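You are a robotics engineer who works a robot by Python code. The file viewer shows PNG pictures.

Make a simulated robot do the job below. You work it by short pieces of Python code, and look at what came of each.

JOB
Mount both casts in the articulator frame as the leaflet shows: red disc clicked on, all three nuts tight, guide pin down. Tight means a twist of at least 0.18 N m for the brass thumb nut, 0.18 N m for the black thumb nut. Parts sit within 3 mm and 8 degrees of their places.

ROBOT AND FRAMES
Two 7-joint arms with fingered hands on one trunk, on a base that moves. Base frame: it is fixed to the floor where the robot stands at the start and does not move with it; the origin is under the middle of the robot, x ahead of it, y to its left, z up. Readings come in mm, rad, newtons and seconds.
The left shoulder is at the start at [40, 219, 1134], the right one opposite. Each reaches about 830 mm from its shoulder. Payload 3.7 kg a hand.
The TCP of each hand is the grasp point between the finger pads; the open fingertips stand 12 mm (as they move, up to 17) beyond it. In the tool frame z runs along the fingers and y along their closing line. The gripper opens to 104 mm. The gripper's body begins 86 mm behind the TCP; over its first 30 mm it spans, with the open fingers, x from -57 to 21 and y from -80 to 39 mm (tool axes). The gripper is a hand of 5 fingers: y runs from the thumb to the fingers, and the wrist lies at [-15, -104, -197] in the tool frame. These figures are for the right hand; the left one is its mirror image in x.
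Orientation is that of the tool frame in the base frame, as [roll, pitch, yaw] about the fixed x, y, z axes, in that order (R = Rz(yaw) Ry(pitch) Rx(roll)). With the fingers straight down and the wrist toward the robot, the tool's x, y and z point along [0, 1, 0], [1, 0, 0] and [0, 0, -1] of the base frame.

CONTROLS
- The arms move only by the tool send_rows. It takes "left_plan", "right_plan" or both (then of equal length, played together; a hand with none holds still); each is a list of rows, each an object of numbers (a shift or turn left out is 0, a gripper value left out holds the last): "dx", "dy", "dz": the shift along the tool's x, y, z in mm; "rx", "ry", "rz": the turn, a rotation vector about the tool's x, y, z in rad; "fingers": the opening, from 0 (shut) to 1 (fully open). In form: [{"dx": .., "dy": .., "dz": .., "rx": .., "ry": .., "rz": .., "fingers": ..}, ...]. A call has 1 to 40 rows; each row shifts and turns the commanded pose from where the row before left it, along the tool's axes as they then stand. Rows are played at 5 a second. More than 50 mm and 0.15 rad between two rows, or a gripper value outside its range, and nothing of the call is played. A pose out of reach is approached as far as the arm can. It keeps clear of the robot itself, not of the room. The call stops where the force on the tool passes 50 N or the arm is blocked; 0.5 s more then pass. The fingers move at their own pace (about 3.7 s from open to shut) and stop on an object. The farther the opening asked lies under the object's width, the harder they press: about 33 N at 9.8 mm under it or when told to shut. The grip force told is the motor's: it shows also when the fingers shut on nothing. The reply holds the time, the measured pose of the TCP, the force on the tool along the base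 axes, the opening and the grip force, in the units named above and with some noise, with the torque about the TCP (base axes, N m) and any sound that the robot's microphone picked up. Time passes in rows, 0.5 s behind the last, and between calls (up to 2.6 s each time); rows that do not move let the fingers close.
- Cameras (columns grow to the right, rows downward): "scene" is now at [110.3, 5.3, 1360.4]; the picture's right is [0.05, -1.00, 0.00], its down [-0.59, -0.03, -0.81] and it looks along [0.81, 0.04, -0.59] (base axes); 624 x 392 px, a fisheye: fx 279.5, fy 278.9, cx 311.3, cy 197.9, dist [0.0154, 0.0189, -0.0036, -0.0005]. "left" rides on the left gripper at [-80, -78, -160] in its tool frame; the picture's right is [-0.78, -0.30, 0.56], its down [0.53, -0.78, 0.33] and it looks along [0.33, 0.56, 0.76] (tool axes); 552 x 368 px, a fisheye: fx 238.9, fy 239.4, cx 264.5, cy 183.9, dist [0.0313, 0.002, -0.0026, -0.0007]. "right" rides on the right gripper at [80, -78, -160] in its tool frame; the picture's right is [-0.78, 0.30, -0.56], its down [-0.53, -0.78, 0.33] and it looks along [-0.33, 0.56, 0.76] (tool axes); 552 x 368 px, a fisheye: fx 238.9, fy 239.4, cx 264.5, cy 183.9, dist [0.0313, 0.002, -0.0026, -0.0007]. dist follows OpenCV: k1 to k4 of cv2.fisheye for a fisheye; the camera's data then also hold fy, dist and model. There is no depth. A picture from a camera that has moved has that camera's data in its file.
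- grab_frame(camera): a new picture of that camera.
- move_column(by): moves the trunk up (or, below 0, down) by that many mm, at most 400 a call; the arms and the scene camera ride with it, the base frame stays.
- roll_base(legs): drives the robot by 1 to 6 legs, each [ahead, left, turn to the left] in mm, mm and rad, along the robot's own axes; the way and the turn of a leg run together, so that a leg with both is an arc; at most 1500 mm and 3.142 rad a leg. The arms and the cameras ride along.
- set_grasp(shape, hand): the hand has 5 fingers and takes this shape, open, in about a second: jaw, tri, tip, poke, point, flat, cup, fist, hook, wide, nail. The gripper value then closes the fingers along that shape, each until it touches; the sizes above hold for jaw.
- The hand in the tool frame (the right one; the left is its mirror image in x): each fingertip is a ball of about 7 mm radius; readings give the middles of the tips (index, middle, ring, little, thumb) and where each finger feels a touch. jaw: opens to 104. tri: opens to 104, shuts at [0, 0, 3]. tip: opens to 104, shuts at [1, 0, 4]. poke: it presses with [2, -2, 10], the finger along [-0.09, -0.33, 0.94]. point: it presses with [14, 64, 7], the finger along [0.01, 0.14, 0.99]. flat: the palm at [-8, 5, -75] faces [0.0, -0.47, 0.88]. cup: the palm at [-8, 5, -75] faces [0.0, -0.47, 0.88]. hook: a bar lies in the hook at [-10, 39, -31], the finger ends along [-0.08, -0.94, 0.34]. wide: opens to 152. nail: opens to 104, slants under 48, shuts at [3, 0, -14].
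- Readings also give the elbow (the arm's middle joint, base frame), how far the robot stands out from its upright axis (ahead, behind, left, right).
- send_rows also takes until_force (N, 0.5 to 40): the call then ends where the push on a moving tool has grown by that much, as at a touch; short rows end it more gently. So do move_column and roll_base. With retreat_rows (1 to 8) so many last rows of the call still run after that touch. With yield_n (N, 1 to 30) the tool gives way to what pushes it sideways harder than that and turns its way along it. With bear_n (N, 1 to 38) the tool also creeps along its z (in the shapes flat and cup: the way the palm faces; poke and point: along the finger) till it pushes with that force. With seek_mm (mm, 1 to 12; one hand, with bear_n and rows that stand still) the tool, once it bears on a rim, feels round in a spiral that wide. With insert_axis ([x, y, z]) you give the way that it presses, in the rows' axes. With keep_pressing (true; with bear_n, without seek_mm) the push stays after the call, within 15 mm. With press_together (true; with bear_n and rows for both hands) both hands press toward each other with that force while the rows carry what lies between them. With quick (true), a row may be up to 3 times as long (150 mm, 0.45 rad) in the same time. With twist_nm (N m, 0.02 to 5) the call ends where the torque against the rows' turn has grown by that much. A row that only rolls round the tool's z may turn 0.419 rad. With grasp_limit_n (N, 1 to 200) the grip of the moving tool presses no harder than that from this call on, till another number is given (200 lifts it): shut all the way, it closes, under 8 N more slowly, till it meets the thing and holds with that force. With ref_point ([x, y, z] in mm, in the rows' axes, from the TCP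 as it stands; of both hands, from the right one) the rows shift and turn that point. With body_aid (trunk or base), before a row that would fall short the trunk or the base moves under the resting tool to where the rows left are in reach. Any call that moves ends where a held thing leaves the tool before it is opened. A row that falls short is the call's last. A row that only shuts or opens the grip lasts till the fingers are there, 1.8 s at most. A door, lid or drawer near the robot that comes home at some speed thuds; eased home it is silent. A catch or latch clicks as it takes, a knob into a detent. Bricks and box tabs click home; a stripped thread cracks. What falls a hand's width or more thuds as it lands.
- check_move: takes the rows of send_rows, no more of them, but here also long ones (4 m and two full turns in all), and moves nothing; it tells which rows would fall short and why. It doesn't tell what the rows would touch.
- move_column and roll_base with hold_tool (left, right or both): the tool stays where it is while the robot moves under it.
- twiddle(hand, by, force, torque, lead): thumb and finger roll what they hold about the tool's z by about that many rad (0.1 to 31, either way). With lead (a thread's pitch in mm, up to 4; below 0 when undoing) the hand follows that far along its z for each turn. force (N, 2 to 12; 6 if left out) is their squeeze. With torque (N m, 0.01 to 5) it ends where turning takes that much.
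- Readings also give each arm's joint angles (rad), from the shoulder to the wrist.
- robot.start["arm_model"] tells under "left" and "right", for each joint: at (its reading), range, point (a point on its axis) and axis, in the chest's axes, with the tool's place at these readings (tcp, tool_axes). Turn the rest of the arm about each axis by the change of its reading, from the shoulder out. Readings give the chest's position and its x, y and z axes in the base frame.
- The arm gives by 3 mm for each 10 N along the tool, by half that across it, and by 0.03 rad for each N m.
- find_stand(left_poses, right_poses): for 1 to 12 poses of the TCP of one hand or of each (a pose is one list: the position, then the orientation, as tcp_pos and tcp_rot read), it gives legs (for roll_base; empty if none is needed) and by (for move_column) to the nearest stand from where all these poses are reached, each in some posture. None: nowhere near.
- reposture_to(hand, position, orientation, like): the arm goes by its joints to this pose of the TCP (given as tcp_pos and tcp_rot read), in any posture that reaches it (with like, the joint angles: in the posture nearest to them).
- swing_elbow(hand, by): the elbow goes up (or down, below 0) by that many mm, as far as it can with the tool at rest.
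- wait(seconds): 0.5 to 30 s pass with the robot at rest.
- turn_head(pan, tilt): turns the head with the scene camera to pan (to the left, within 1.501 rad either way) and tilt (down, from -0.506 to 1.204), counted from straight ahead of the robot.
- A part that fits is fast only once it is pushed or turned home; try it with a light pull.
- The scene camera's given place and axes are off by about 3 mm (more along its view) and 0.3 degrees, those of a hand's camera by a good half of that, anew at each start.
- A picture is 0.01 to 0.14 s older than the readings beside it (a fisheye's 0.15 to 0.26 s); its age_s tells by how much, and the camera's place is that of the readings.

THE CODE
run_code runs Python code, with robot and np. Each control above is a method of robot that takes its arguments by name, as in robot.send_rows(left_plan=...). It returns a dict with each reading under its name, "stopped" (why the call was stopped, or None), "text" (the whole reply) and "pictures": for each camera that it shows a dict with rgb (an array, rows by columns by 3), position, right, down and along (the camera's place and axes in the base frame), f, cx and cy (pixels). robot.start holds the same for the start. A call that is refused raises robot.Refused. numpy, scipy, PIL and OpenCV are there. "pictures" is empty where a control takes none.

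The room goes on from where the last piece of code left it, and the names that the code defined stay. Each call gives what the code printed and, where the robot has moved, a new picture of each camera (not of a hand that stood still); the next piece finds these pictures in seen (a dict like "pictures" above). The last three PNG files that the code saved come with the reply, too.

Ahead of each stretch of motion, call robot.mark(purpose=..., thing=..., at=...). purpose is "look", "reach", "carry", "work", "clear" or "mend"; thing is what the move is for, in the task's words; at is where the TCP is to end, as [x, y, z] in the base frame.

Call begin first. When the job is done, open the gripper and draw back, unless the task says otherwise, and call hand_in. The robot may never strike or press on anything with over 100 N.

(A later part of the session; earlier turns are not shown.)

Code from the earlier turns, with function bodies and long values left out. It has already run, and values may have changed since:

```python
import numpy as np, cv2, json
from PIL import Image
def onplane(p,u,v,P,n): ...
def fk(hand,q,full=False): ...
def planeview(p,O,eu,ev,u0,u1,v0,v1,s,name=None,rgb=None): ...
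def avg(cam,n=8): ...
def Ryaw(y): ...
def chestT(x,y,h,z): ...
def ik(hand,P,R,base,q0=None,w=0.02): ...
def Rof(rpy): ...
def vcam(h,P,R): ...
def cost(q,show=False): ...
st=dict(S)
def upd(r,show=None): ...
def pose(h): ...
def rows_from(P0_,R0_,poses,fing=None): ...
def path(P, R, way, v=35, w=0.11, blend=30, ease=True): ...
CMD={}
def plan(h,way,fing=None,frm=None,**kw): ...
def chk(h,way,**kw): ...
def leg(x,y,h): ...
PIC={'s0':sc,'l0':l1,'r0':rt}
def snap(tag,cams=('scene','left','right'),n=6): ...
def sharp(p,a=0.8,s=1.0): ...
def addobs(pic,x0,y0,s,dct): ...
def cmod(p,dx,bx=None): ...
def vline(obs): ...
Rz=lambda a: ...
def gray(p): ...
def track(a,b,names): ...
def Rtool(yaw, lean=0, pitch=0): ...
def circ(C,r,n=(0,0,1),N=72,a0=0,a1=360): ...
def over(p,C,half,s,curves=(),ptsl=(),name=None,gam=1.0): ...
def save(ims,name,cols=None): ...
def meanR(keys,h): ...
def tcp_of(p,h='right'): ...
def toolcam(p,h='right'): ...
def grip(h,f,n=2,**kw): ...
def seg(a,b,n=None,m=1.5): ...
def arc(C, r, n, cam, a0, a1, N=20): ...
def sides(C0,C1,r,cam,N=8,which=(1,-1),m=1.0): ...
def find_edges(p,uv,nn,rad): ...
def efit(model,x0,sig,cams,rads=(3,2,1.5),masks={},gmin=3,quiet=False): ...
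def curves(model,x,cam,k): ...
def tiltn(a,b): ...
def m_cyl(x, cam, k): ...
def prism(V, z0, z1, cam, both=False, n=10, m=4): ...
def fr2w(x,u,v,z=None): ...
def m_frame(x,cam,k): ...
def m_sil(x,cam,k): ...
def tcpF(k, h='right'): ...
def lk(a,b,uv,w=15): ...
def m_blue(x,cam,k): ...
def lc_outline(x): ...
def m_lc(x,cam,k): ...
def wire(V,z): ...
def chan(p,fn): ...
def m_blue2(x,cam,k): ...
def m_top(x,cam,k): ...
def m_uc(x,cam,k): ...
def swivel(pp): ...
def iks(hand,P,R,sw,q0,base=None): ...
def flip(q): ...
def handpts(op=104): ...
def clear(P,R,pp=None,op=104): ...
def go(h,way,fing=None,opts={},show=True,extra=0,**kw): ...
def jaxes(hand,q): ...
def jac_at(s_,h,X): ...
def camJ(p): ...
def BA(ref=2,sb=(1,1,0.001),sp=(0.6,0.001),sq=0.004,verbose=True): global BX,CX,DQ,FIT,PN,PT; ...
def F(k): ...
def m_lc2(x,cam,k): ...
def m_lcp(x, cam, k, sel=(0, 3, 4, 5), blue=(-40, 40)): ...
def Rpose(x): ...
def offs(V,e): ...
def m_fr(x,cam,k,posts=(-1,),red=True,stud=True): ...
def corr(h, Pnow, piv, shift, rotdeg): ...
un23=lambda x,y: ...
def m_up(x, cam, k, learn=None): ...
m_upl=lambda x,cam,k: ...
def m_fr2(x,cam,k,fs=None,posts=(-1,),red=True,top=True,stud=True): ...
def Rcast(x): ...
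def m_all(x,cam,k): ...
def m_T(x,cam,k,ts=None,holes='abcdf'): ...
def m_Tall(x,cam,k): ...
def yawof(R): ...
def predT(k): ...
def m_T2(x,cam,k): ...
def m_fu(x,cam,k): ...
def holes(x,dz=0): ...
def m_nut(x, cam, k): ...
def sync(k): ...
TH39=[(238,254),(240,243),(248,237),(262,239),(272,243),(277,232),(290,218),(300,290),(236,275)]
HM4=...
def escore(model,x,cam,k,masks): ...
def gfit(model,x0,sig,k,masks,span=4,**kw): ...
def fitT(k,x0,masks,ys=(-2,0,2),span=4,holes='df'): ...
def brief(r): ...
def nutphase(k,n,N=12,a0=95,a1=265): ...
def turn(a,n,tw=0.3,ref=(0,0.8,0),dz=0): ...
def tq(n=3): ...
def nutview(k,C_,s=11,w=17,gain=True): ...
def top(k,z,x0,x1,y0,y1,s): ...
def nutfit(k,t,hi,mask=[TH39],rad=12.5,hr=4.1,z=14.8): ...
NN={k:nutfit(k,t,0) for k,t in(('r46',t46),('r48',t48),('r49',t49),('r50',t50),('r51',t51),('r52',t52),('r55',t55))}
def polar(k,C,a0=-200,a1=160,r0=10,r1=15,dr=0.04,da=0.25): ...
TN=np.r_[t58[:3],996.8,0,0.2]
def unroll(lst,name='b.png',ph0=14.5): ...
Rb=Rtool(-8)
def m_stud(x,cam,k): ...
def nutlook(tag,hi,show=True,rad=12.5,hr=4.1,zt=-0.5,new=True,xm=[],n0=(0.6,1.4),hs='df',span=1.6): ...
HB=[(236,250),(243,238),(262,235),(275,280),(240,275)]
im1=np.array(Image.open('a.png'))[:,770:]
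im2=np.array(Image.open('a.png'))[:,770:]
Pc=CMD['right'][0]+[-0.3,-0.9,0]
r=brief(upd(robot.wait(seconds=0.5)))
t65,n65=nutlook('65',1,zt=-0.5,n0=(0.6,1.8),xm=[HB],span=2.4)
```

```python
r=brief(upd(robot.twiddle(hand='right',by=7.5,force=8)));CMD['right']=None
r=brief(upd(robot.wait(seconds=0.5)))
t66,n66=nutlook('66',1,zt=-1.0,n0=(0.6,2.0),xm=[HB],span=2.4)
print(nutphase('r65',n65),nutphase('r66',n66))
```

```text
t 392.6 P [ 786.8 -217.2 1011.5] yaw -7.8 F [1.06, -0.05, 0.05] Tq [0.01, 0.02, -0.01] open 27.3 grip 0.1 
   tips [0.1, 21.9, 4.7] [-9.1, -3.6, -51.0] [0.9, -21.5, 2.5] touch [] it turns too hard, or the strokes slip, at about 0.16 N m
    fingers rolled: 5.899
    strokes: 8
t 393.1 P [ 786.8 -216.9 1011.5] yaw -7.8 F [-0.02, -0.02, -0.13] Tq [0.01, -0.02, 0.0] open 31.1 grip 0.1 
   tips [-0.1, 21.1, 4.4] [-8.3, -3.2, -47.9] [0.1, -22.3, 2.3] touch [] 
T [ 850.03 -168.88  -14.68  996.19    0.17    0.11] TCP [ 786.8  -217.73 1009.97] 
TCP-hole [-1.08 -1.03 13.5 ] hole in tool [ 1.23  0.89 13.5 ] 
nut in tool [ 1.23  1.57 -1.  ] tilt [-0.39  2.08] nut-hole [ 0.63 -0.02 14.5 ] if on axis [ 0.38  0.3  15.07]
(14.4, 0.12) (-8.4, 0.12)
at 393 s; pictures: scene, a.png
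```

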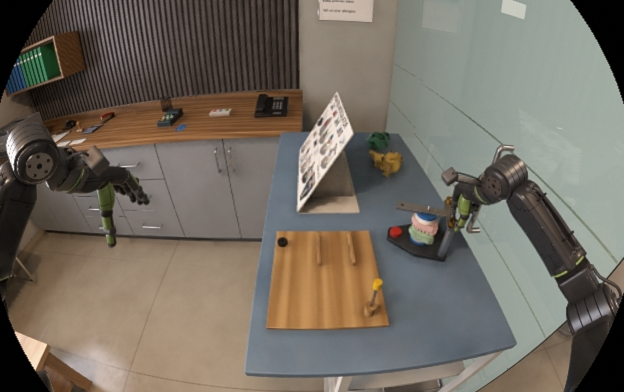

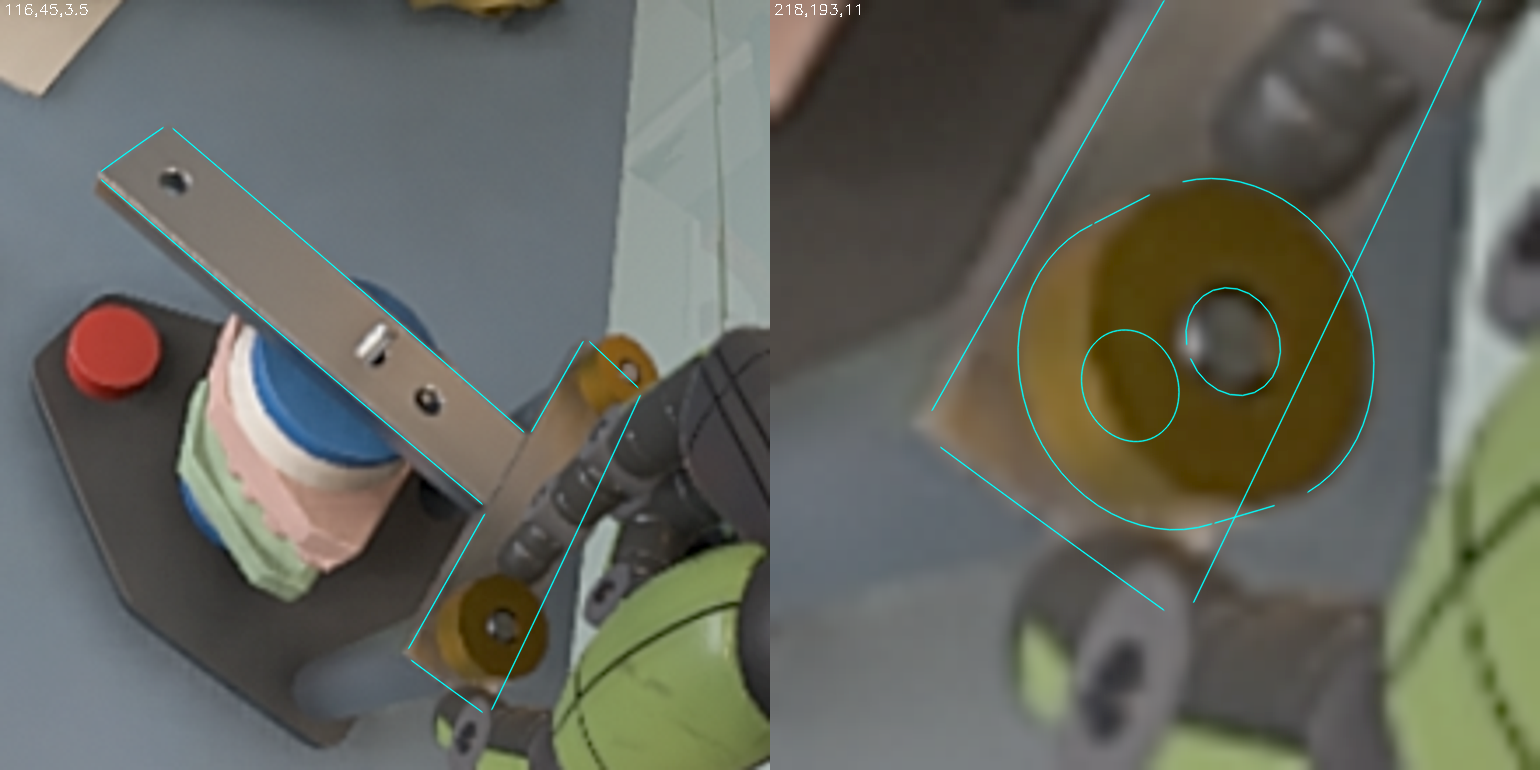

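```python
r=brief(upd(robot.send_rows(right_plan=[{'dx':0.9,'dy':0.3}])))
r=brief(upd(robot.twiddle(hand='right',by=2.5,force=12)));CMD['right']=None
r=brief(upd(robot.wait(seconds=0.5)))
t67,n67=nutlook('67',1,zt=-1.0,n0=(0.4,1.4),xm=[HB],span=2.4)
print(nutphase('r66',n66),nutphase('r67',n67))
NN['r66']=n66;NN['r67']=n67;unroll((('r66',t66),('r67',t67)),ph0=6.3)
```

```text
t 393.5 P [ 786.  -217.8 1011.2] yaw -7.8 F [-0.2, -1.0, -0.1] Tq [-0.04, 0.0, -0.02] open 31.1 grip 0.2 
   tips [-0.1, 21.1, 4.4] [-8.5, -3.5, -47.8] [0.1, -22.3, 2.3] touch [] 
t 402.9 P [ 786.3 -216.1 1011.4] yaw -7.8 F [1.22, 0.12, 0.03] Tq [0.04, -0.02, 0.01] open 33.9 grip 0.2 
   tips [2.0, 23.1, 4.4] [-8.1, -2.2, -51.1] [-2.6, -22.6, 2.8] touch [] 
    fingers rolled: 2.461
    strokes: 3
t 403.4 P [ 786.3 -216.  1011.3] yaw -7.8 F [0.51, -0.05, 0.17] Tq [0.01, 0.0, 0.05] open 28.6 grip 0.1 
   tips [0.6, 22.9, 4.3] [-8.7, -4.0, -47.1] [0.0, -23.2, 3.4] touch [] 
T [ 846.27 -172.03  -11.96  995.53    0.12    0.5 ] TCP [ 786.9  -216.75 1010.65] 
TCP-hole [ 0.44  5.99 14.55] hole in tool [-5.95  0.35 14.57] 
nut in tool [ 0.21  3.89 -0.99] tilt [1.7  2.86] nut-hole [ 4.32  5.67 15.56] if on axis [ 5.41  4.28 13.12]
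(-8.4, 0.12) (-7.9, 0.41)
at 403 s; pictures: scene, a.png, b.png
```

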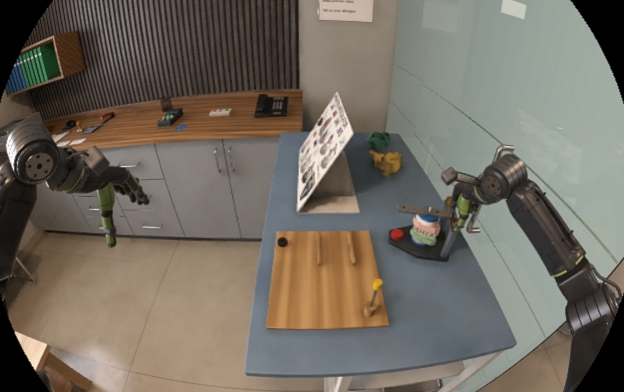

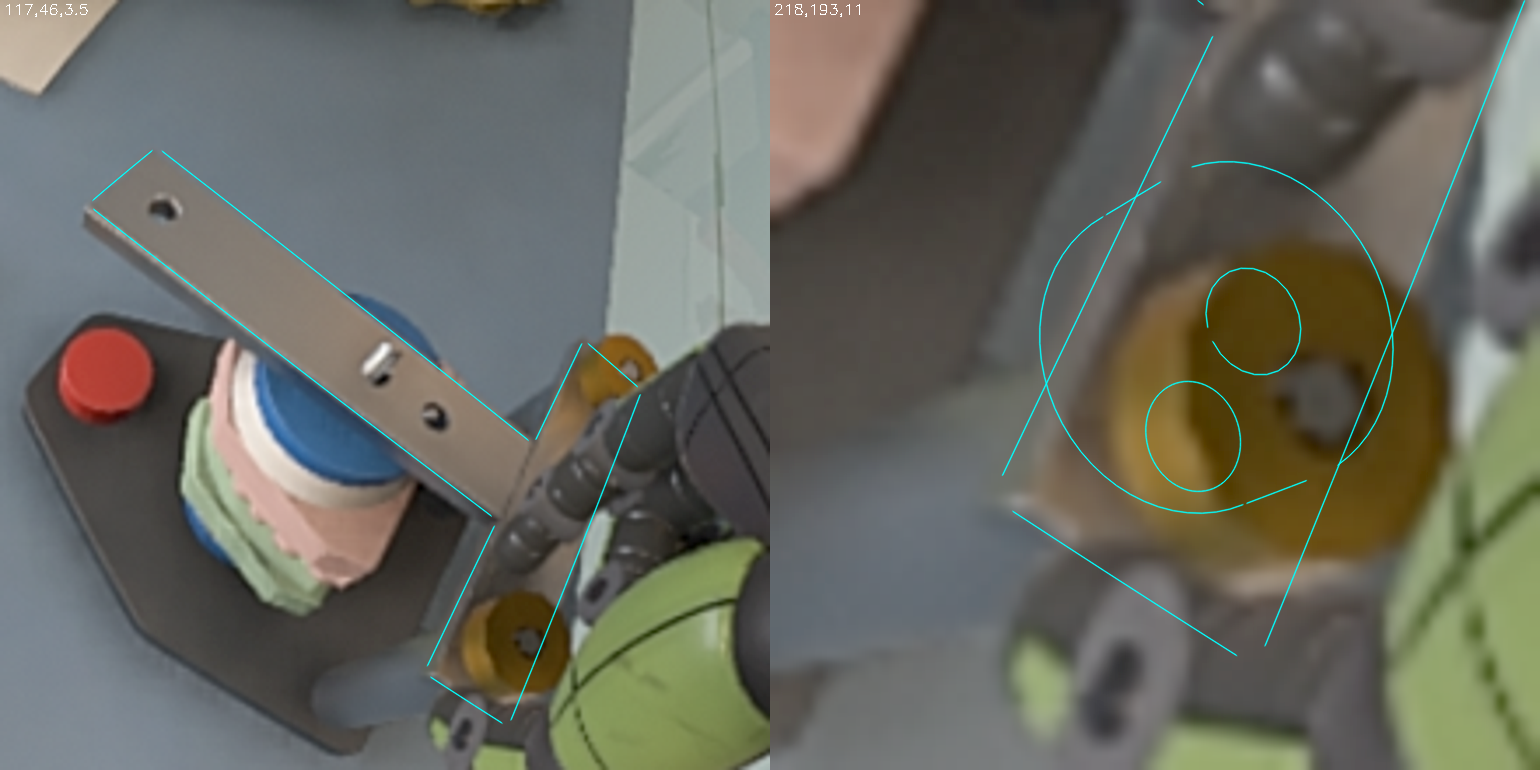

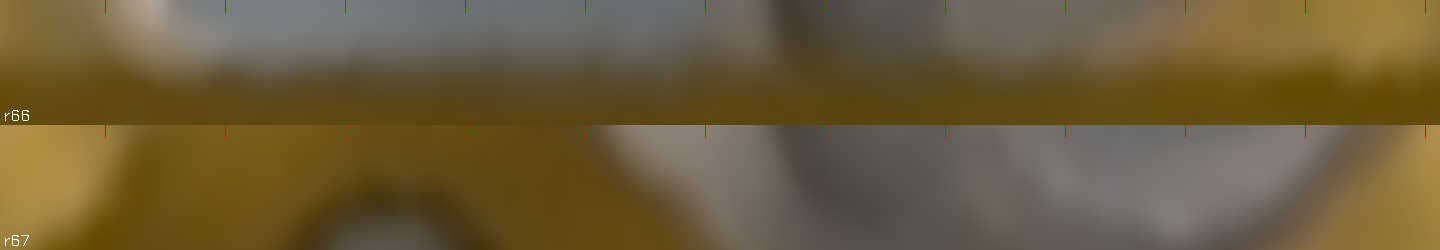

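```python
t67=fitT('r67',np.array([846,-172.5,-11,996.8,0,0.2]),[HM4,HB],ys=(-1,0,1));print(t67);TN[:3]=t67[:3]
NN['r67']=nutfit('r67',t67,1,mask=[[(236,256),(240,244),(262,247),(275,246),(280,232),(290,218),(300,290),(236,275)]]);NN['r66']=nutfit('r66',t66,1)
for k,t in(('r66',t66),('r67',t67)): ph=nutphase(k,NN[k]);print(k,NN[k][:3]-holes(t)[1],ph,(ph[0]-t[2])%30)
unroll((('r66',t66),('r67',t67)),ph0=6.3)
for i in range(3):
    g=robot.grab_frame(camera='right');print({k:v for k,v in g.items() if k not in('pictures',)})
```

```text
[ 845.1  -172.29  -10.58  996.75    0.1     0.11]
r66 [ 0.58 -0.07 14.8 ] (-8.4, 0.12) 6.278176167603322
r67 [ 0.72 -0.15 14.8 ] (-2.2, 0.16) 8.379310076419365
{'stopped': None, 'text': 'taken', 'taken': ''}
{'stopped': None, 'text': 'taken', 'taken': ''}
{'stopped': None, 'text': 'taken', 'taken': ''}
at 403 s; pictures: b.png
```

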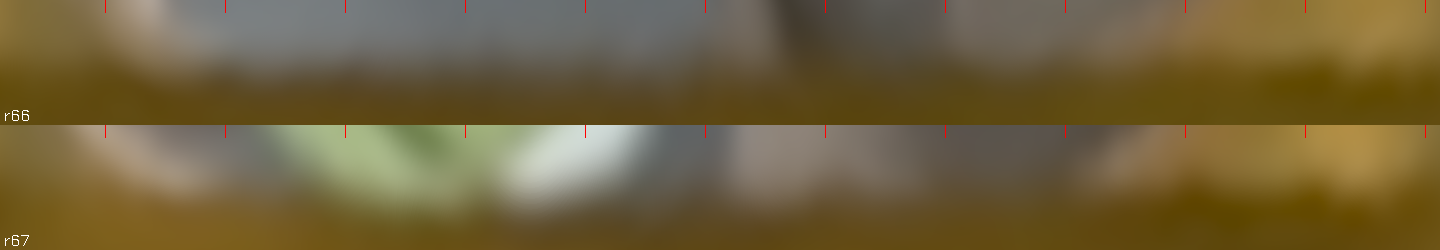

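```python
P,R=tcpF('r67');CMD['right']=(P,R);Rw=Rtool(-19)
Pw=np.r_[NN['r67'][:2],holes(t67)[1][2]+13.5]-Rw@[0.2,2.4,0]
robot.mark(purpose='work',thing='brass thumb nut',at=[float(x) for x in Pw])
r=go('right',[(P+[-0.5,-1,9],R),(Pw+[0,0,17],Rw)],fing=0.5,v=6,w=0.1,blend=4,show=False);brief(r)
r=brief(upd(robot.set_grasp(shape='tri',hand='right')))
r=go('right',[(Pw,Rw)],fing=0.34,v=1.7,extra=2,opts=dict(until_force=4),show=False);brief(r)
t68,n68=nutlook('68',1,zt=-1.3,n0=(0.2,2.4),xm=[HB],span=3.2);print(nutphase('r68',n68))
```

```text
6 rows; err [0.28 0.38 0.55] [ 0.1  -0.07 -0.18] stopped: None
t 405.1 P [ 785.2 -223.6 1028. ] yaw -19.2 F [0.0, -0.2, -0.1] Tq [-0.01, -0.01, 0.0] open 51.0 grip 0.0 
   tips [-0.5, 32.9, 5.0] [-8.7, -4.0, -47.1] [-1.0, -34.5, 3.0] touch [] 
t 406.0 P [ 785.2 -223.9 1027.8] yaw -19.1 F [0.9, 0.0, -0.1] Tq [0.02, -0.03, -0.03] open 95.6 grip 0.0 
   tips [7.7, 57.5, 2.0] [-8.9, 53.6, 4.1] [0.1, -59.2, 1.6] touch [] 
12 rows; err [-0.02  1.18 -0.15] [-0.01 -0.03 -0.07] stopped: None
t 410.0 P [ 784.9 -222.8 1010.3] yaw -19.1 F [-0.12, -0.44, 0.27] Tq [0.01, -0.02, -0.01] open 35.9 grip 0.0 
   tips [7.1, 24.8, 3.5] [-8.6, 23.1, 3.4] [-0.4, -25.9, 2.4] touch [] 
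T [ 846.28 -172.68  -10.41  997.97    0.3    -0.08] TCP [ 785.91 -223.73 1011.49] 
TCP-hole [-1.95  1.26 13.29] hole in tool [-0.54  2.25 13.29] 
nut in tool [-0.53  2.96 -1.3 ] tilt [ 2.1  -3.11] nut-hole [ 0.67 -0.21 14.59] if on axis [ 0.46  0.23 15.27]
(-4.7, 0.15)
at 410 s; pictures: scene, right, a.png
```

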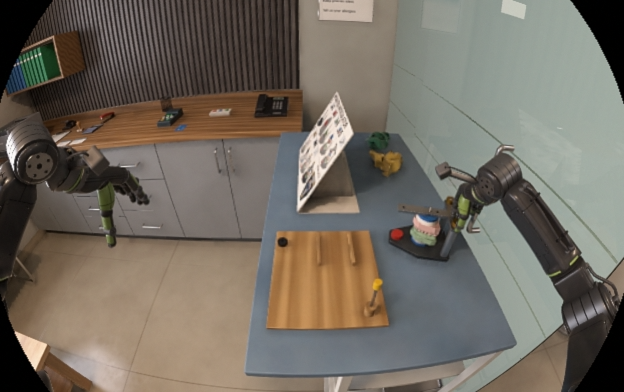

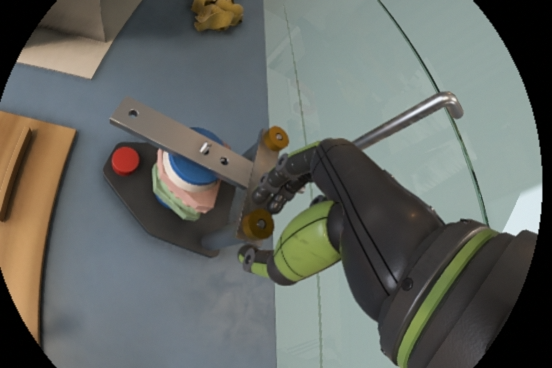

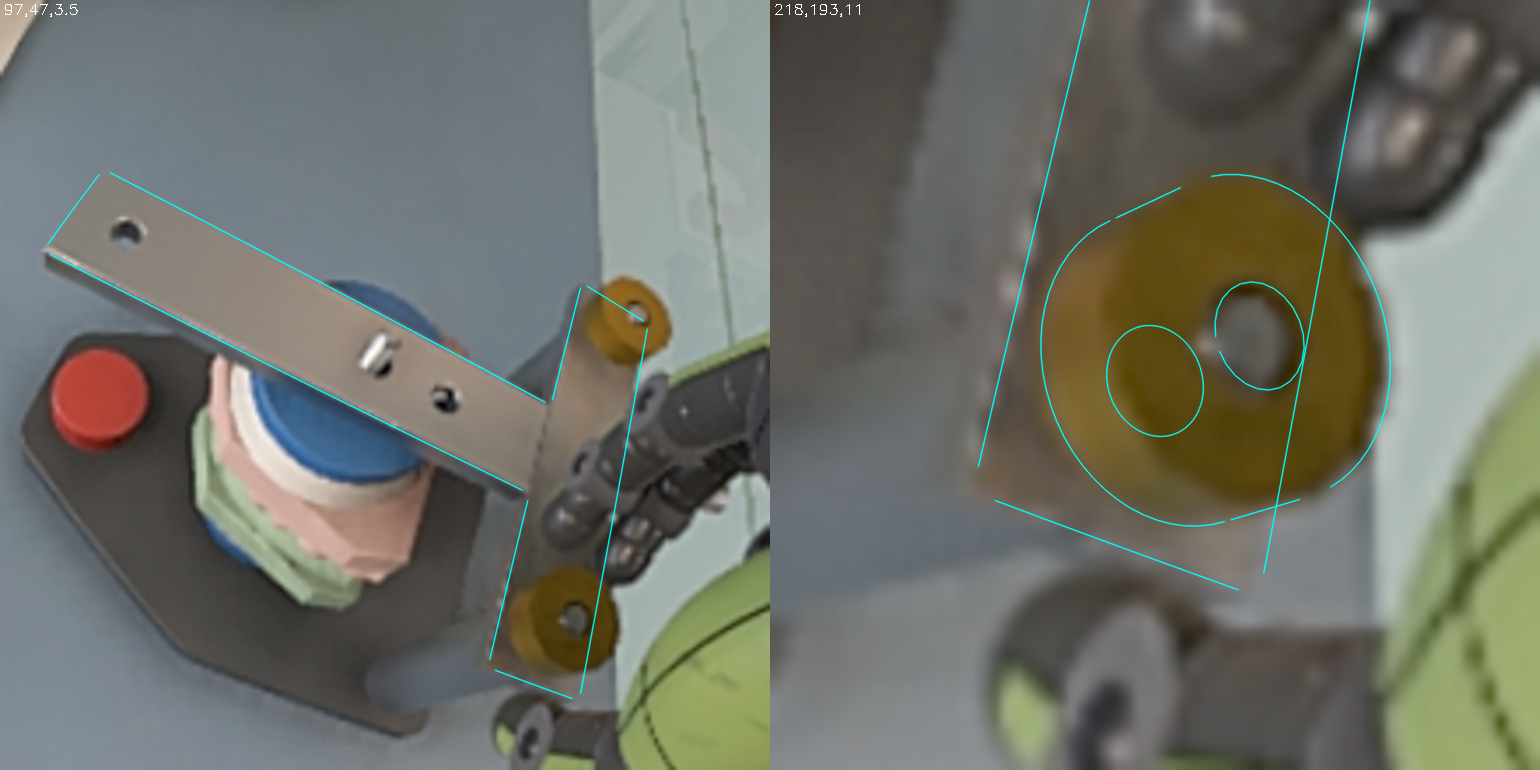

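```python
def centre(r):
    T=np.array([r['right_fingertips'][i][:2] for i in(0,1,4)]);A=2*(T[1:]-T[0]);b=(T[1:]**2).sum(1)-(T[0]**2).sum();c=np.linalg.solve(A,b)
    return c,np.degrees(np.arctan2((T-c)[:,0],np.abs((T-c)[:,1])))
def tnut(r):
    P,R=pose('right');c,a=centre(r);Fm=np.array(r.get('right_mean force',r['right_wrist_force']))
    return r['right_torque'][2]-np.cross(R@np.r_[c,0]/1000,Fm)[2],R.T@Fm,c,a
def tighten(tag,n,step=0.08,goal=0.25,ref=(0,0.8,0)):
    last=0
    for i in range(n):
        r=upd(robot.send_rows(right_plan=[{'rz':step/2}]*2+[{},{}],twist_nm=0.3,ref_point=list(ref)))
        T,Ft,c,a=tnut(r);snap(f'{tag}_{i}',('right',),n=4)
        print(i,'yaw',round(np.degrees(r['right_tcp_rot'][2])-90,1),'Tz',r['right_torque'][2],'Tnut',round(T,3),'Ftool',Ft,'c',c,'ang',a,'grip',r['right_grasp_force'],'z',[r['right_fingertips'][j][2] for j in(0,1,4)],r['stopped'] or '',r.get('heard',''))
        if r['stopped'] or np.hypot(*Ft[:2])>5.5 or (T+last)/2>goal or a[0]>48 or abs(a[2])>14: break
        last=T
r=brief(upd(robot.send_rows(right_plan=[{'dx':-0.5,'dy':0.3,'fingers':0.2},{'fingers':0.085},{},{},{},{}],grasp_limit_n=24)));print(tnut(r))
snap('69',('right',))
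T,Ft,c,a=tnut(r)
if not r['stopped'] and np.hypot(*Ft[:2])<3.5 and abs(c[0])<2.5: tighten('70',4)
```

```text
t 412.4 P [ 785.1 -222.7 1010.4] yaw -19.1 F [0.26, 0.78, 0.29] Tq [0.02, 0.02, 0.02] open 16.7 grip 24.0 
   tips [8.6, 14.2, 4.0] [-9.6, 17.4, 3.6] [1.5, -14.8, 1.5] touch [[6.4, 10.9, 3.8], [-6.6, 12.4, 2.8], [-0.7, -10.1, 2.6]] 
(np.float64(0.018656462294297207), array([ 0.82, -0.01, -0.29]), array([-2.98,  1.67]), array([ 42.75, -22.81,  15.24]))
at 412 s; pictures: scene, right
```

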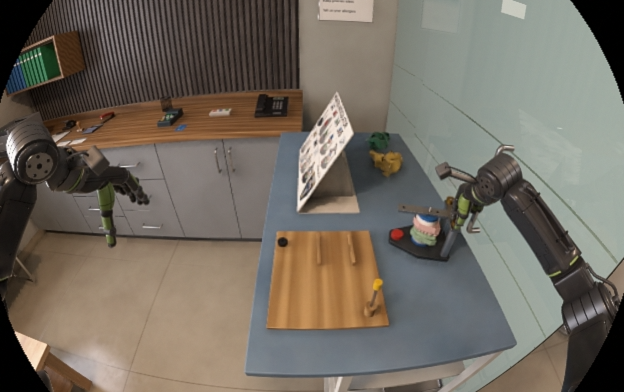

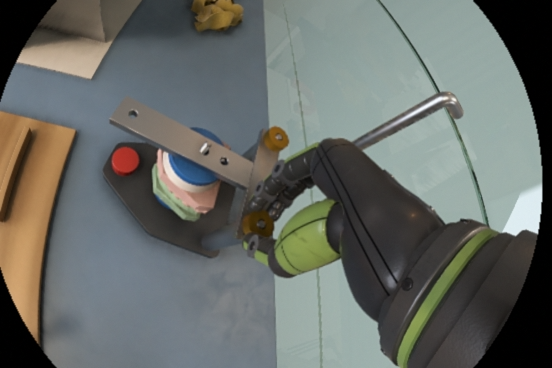

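```python
t69,n69=nutlook('69',1,zt=-1.4,n0=(0.2,2.4),xm=[HB],span=1.6,new=False);print(nutphase('r69',n69))
ims=[]
for k in('r50','r52','r69'):
    P,R=tcpF(k);ims.append(over(F(k),P-[0,0,0],42,7,[],gam=0.6))
save(ims,'b.png')
```

```text
T [ 846.24 -172.41  -10.47  998.13    0.25   -0.02] TCP [ 786.14 -223.63 1011.63] 
TCP-hole [-1.64  1.02 13.26] hole in tool [-0.42  1.86 13.26] 
nut in tool [ 0.4   2.34 -1.4 ] tilt [4.18 3.46] nut-hole [ 0.7   0.63 14.66] if on axis [ 0.81  0.41 14.31]
(-2.1, 0.3)
at 412 s; pictures: a.png, b.png
```

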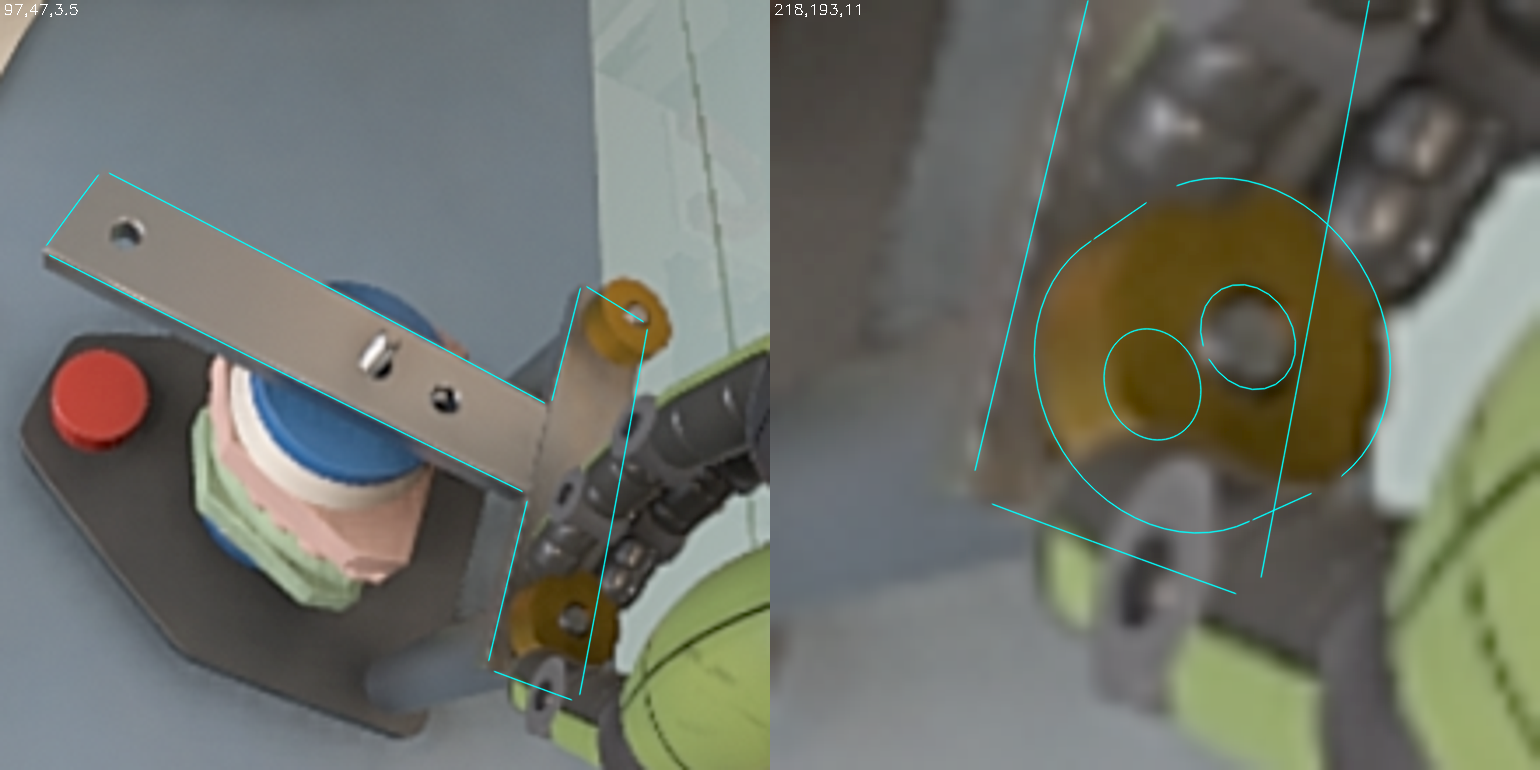

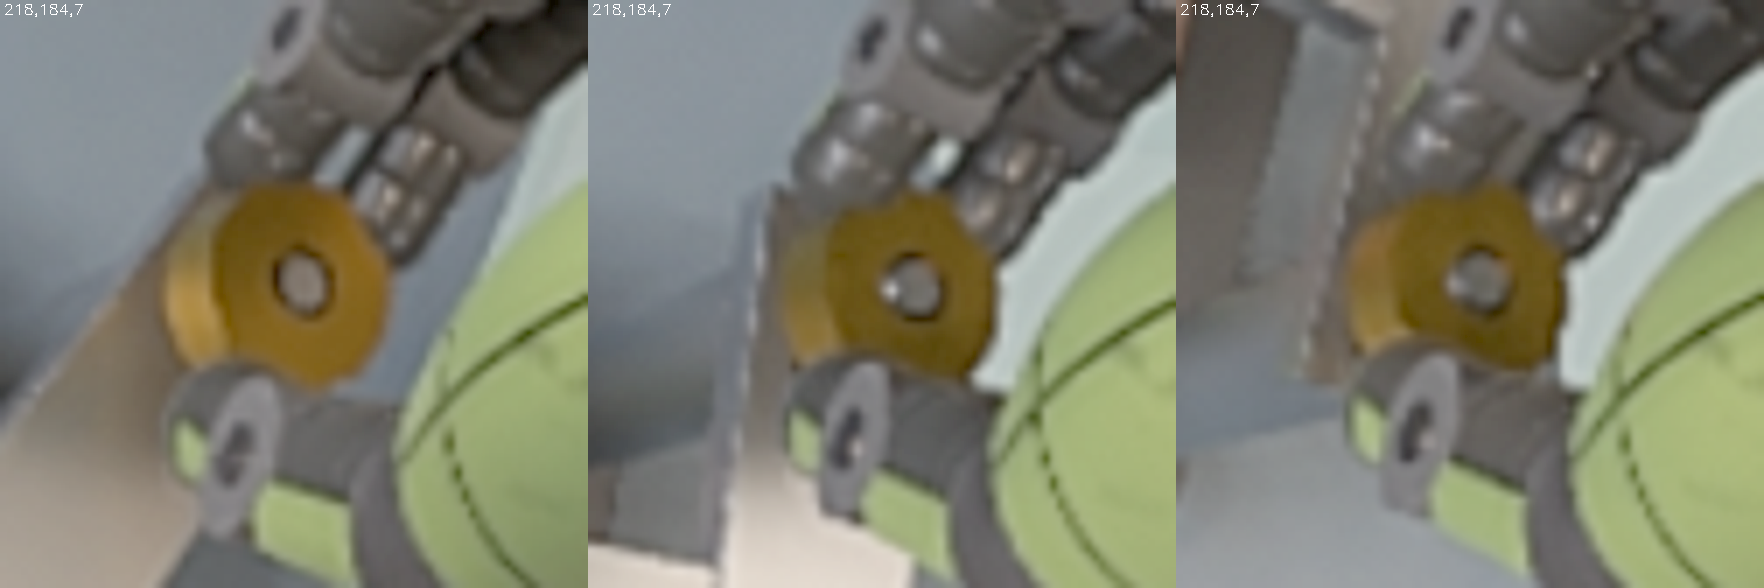

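```python
def tighten(tag,n,step=0.08,goal=0.25,ref=(0,0.8,0)):
    last=0
    for i in range(n):
        r=upd(robot.send_rows(right_plan=[{'rz':step/2}]*2+[{},{}],twist_nm=0.3,ref_point=list(ref)))
        T,Ft,c,a=tnut(r);snap(f'{tag}_{i}',('right',),n=4);ft=r['right_fingertips']
        print(i,'yaw',round(np.degrees(r['right_tcp_rot'][2])-90,1),'Tz',r['right_torque'][2],'Tnut',round(T,3),'Ftool',Ft,'c',c,'grip',r['right_grasp_force'],'tips',ft[0],ft[1],ft[4],r['stopped'] or '',r.get('heard',''))
        if r['stopped'] or np.hypot(*Ft[:2])>5.5 or (T+last)/2>goal or ft[0][1]<11.2 or ft[4][2]<0.3 or ft[4][1]>-13.6 or abs(ft[4][0])>4: break
        last=T
def track(keys,hi,ph0,N=12):
    L=[]
    for k in keys:
        t=gfit(lambda x,c_,k:m_T(x,c_,k,holes='df'),TN,[3,3,1,2,.3,.3],k,[HM4,HB],quiet=True);NN[k]=nutfit(k,t,hi);ph=nutphase(k,NN[k],N);P,R=tcpF(k)
        print(k,'T',t[:4],'nut in tool',R.T@(NN[k][:3]-P),ph,round((ph[0]-t[2])%(360/N),1));L.append((k,t))
    unroll(L,ph0=ph0)
    save([over(F(k),tcpF(k)[0],36,5,[],gam=0.6) for k in keys],'a.png',5)
tighten('70',4)
track(['r68','r69']+[k for k in PIC if k.startswith('r70_')],1,6.3)
```

```text
0 yaw -23.5 Tz 0.07 Tnut 0.062 Ftool [ 3.41  0.08 -0.17] c [-1.29  2.29] grip 24.3 tips [9.8, 15.5, 4.5] [-9.6, 17.4, 3.6] [0.2, -14.9, 1.6]  
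1 yaw -28.2 Tz 0.08 Tnut 0.072 Ftool [3.43 0.01 0.23] c [-2.31  2.33] grip 24.4 tips [9.4, 14.3, 3.4] [-9.6, 17.4, 3.6] [-1.8, -14.4, 2.0]  
2 yaw -32.5 Tz 0.17 Tnut 0.158 Ftool [4.61 0.95 0.35] c [-1.8   2.14] grip 24.2 tips [9.4, 14.3, 3.4] [-8.4, 17.3, 4.4] [-1.8, -14.4, 2.0]  
3 yaw -36.8 Tz 0.24 Tnut 0.231 Ftool [ 4.54 -0.65  0.05] c [-1.8   2.14] grip 23.8 tips [9.4, 14.3, 3.4] [-8.4, 17.3, 4.4] [-1.8, -14.4, 2.0]  
r68 T [ 846.28 -172.68  -10.41  997.97] nut in tool [-0.16  2.55 -1.5 ] (-4.2, 0.18) 6.2
r69 T [ 846.24 -172.41  -10.47  998.13] nut in tool [-0.2   1.48 -1.54] (-5.6, 0.3) 4.9
r70_0 T [ 846.81 -172.4   -10.44  996.46] nut in tool [-0.14  2.48 -1.17] (-3.1, 0.14) 7.3
r70_1 T [ 847.65 -173.42  -10.82  996.13] nut in tool [-0.34  2.03 -1.23] (-5.8, 0.03) 5.0
r70_2 T [ 846.25 -172.98  -10.3   996.47] nut in tool [-0.8   3.34 -0.91] (3.1, 0.01) 13.4
r70_3 T [ 846.5  -172.25  -10.69  996.29] nut in tool [-1.24  3.46 -0.7 ] (3.3, 0.13) 14.0
at 416 s; pictures: scene, right, b.png, a.png
```

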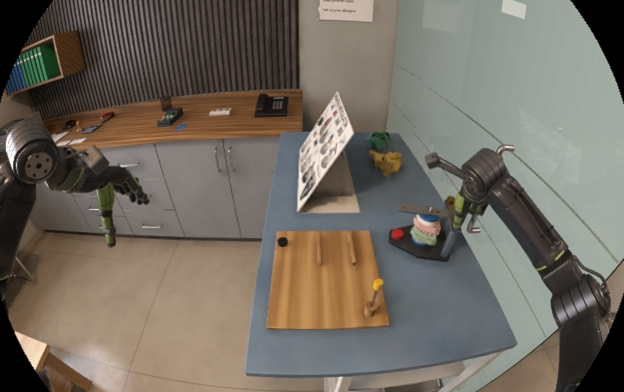

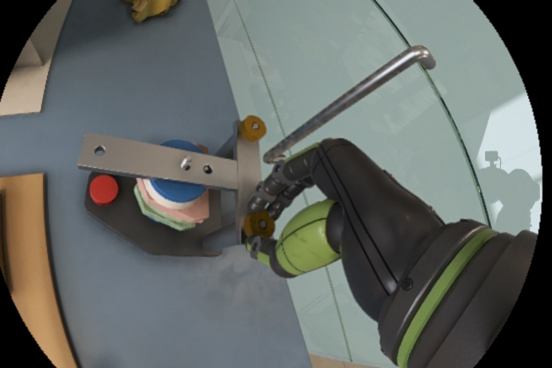

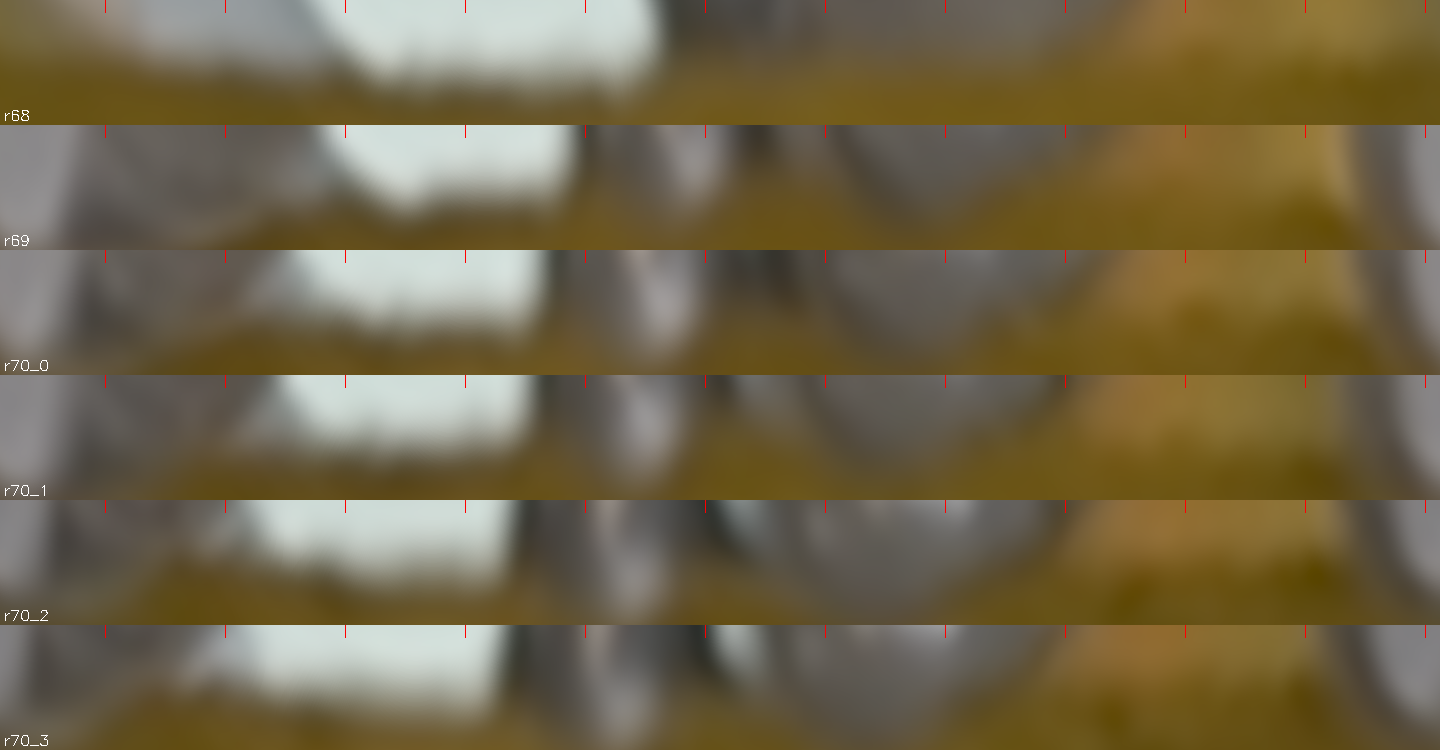

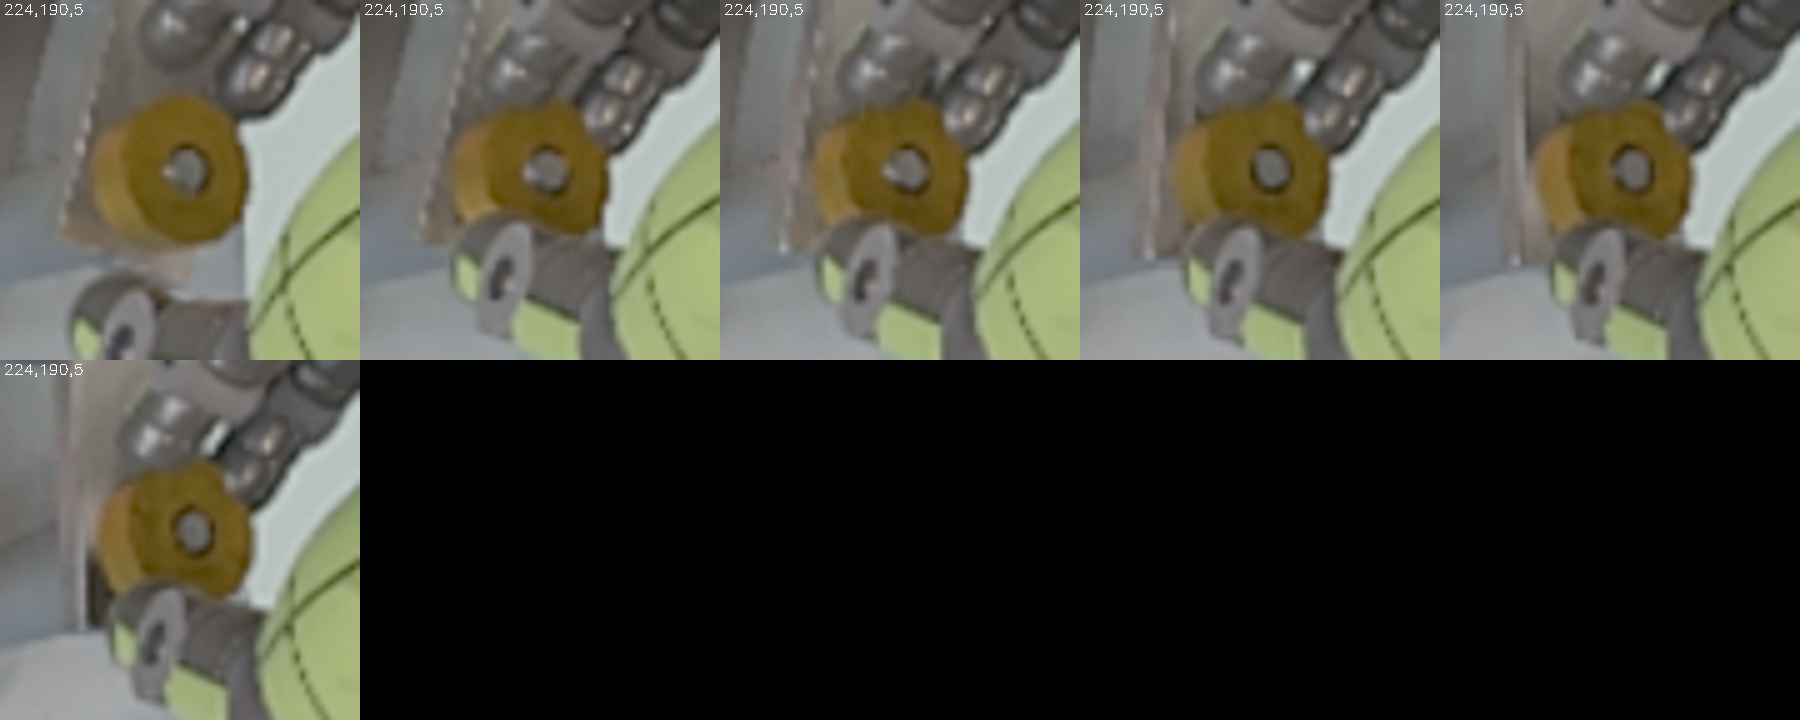

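```python
T=tq(3)
if T<0.245:
    tighten('71',1,step=0.07);tq(3)
track(['r70_3']+[k for k in PIC if k.startswith('r71_')],1,6.3)
print(st["right joints allow a turn about the tool's z of"])
```

```text
Tz [0.26 0.26 0.27] mean 0.263 F [ 1.71  2.78 -0.11]
r70_3 T [ 846.5  -172.25  -10.69  996.29] nut in tool [-1.24  3.46 -0.7 ] (3.3, 0.13) 14.0
[1.571, -2.269]
at 418 s; pictures: scene, b.png, a.png
```

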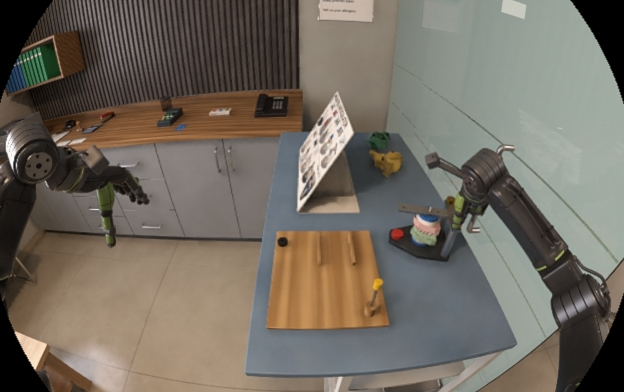

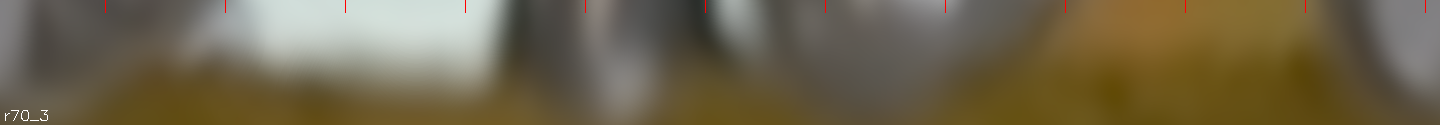

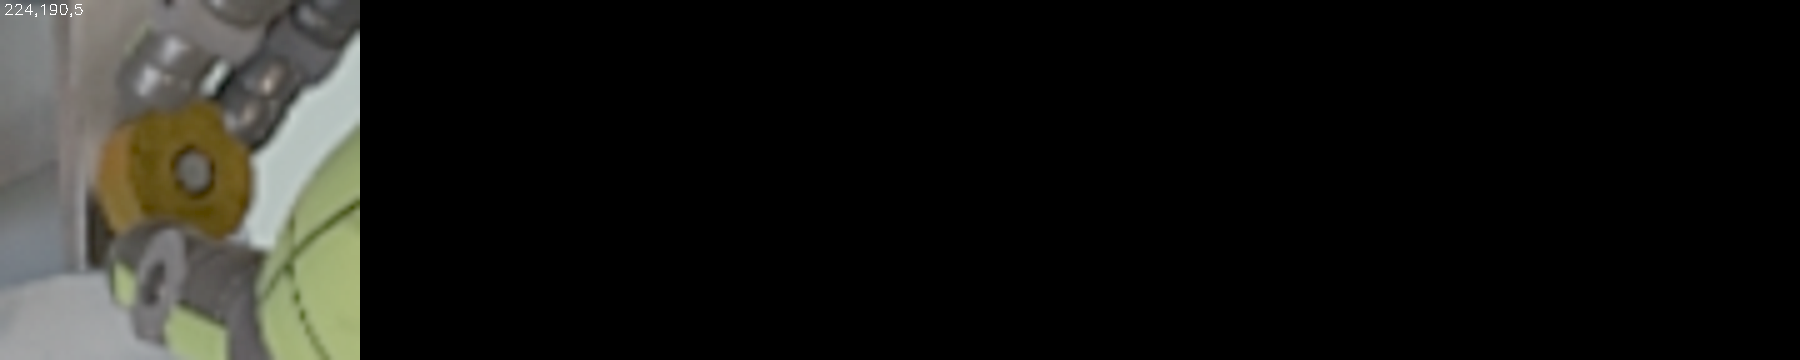

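```python
robot.mark(purpose='clear',thing='brass thumb nut',at=[786,-222,1030])
r=brief(upd(robot.send_rows(right_plan=[{'fingers':0.34},{},{}])))
snap('72',('right',))
track(['r66','r68','r72'],1,6.3)
for k in('r62','r63','r66','r68','r69','r70_3','r72'):
    t=fitT(k,TN if k>'r67' else t66,[HM4,HB],ys=(-0.5,0,0.5));n=nutfit(k,t,0);ph=nutphase(k,n);print(k,'far nut',n[:3]-holes(t)[0],ph,round((ph[0]-t[2])%30,1))
```

```text
t 419.6 P [ 785.1 -224.6 1010.2] yaw -37.3 F [0.76, 0.72, -0.21] Tq [-0.01, -0.01, -0.02] open 37.2 grip 0.1 
   tips [9.5, 25.6, 4.1] [-9.1, 24.6, 2.9] [0.2, -25.9, 2.4] touch [] 
r66 T [ 849.08 -168.55  -12.32  995.94] nut in tool [ 0.98  1.74 -0.94] (-8.3, 0.12) 4.0
r68 T [ 846.28 -172.68  -10.41  997.97] nut in tool [-0.16  2.55 -1.5 ] (-4.2, 0.18) 6.2
r72 T [ 847.37 -172.43  -10.42  996.43] nut in tool [ 0.92  2.68 -0.56] (-4.7, 0.09) 5.7
r62 far nut [ 0.37 -0.43 14.8 ] (-11.8, 0.08) 3.2
r63 far nut [ 0.47  0.1  14.8 ] (-7.0, 0.04) 8.1
r66 far nut [ 0.09  0.79 14.8 ] (-11.3, 0.1) 3.4
r68 far nut [ 0.13 -0.28 14.8 ] (-2.3, 0.12) 8.1
r69 far nut [-0.15 -0.13 14.8 ] (-3.3, 0.12) 7.2
r70_3 far nut [ 0.24 -0.51 14.8 ] (-0.0, 0.09) 10.7
r72 far nut [ 0.54 -0.42 14.8 ] (-2.4, 0.13) 8.0
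at 420 s; pictures: scene, right, b.png, a.png
```

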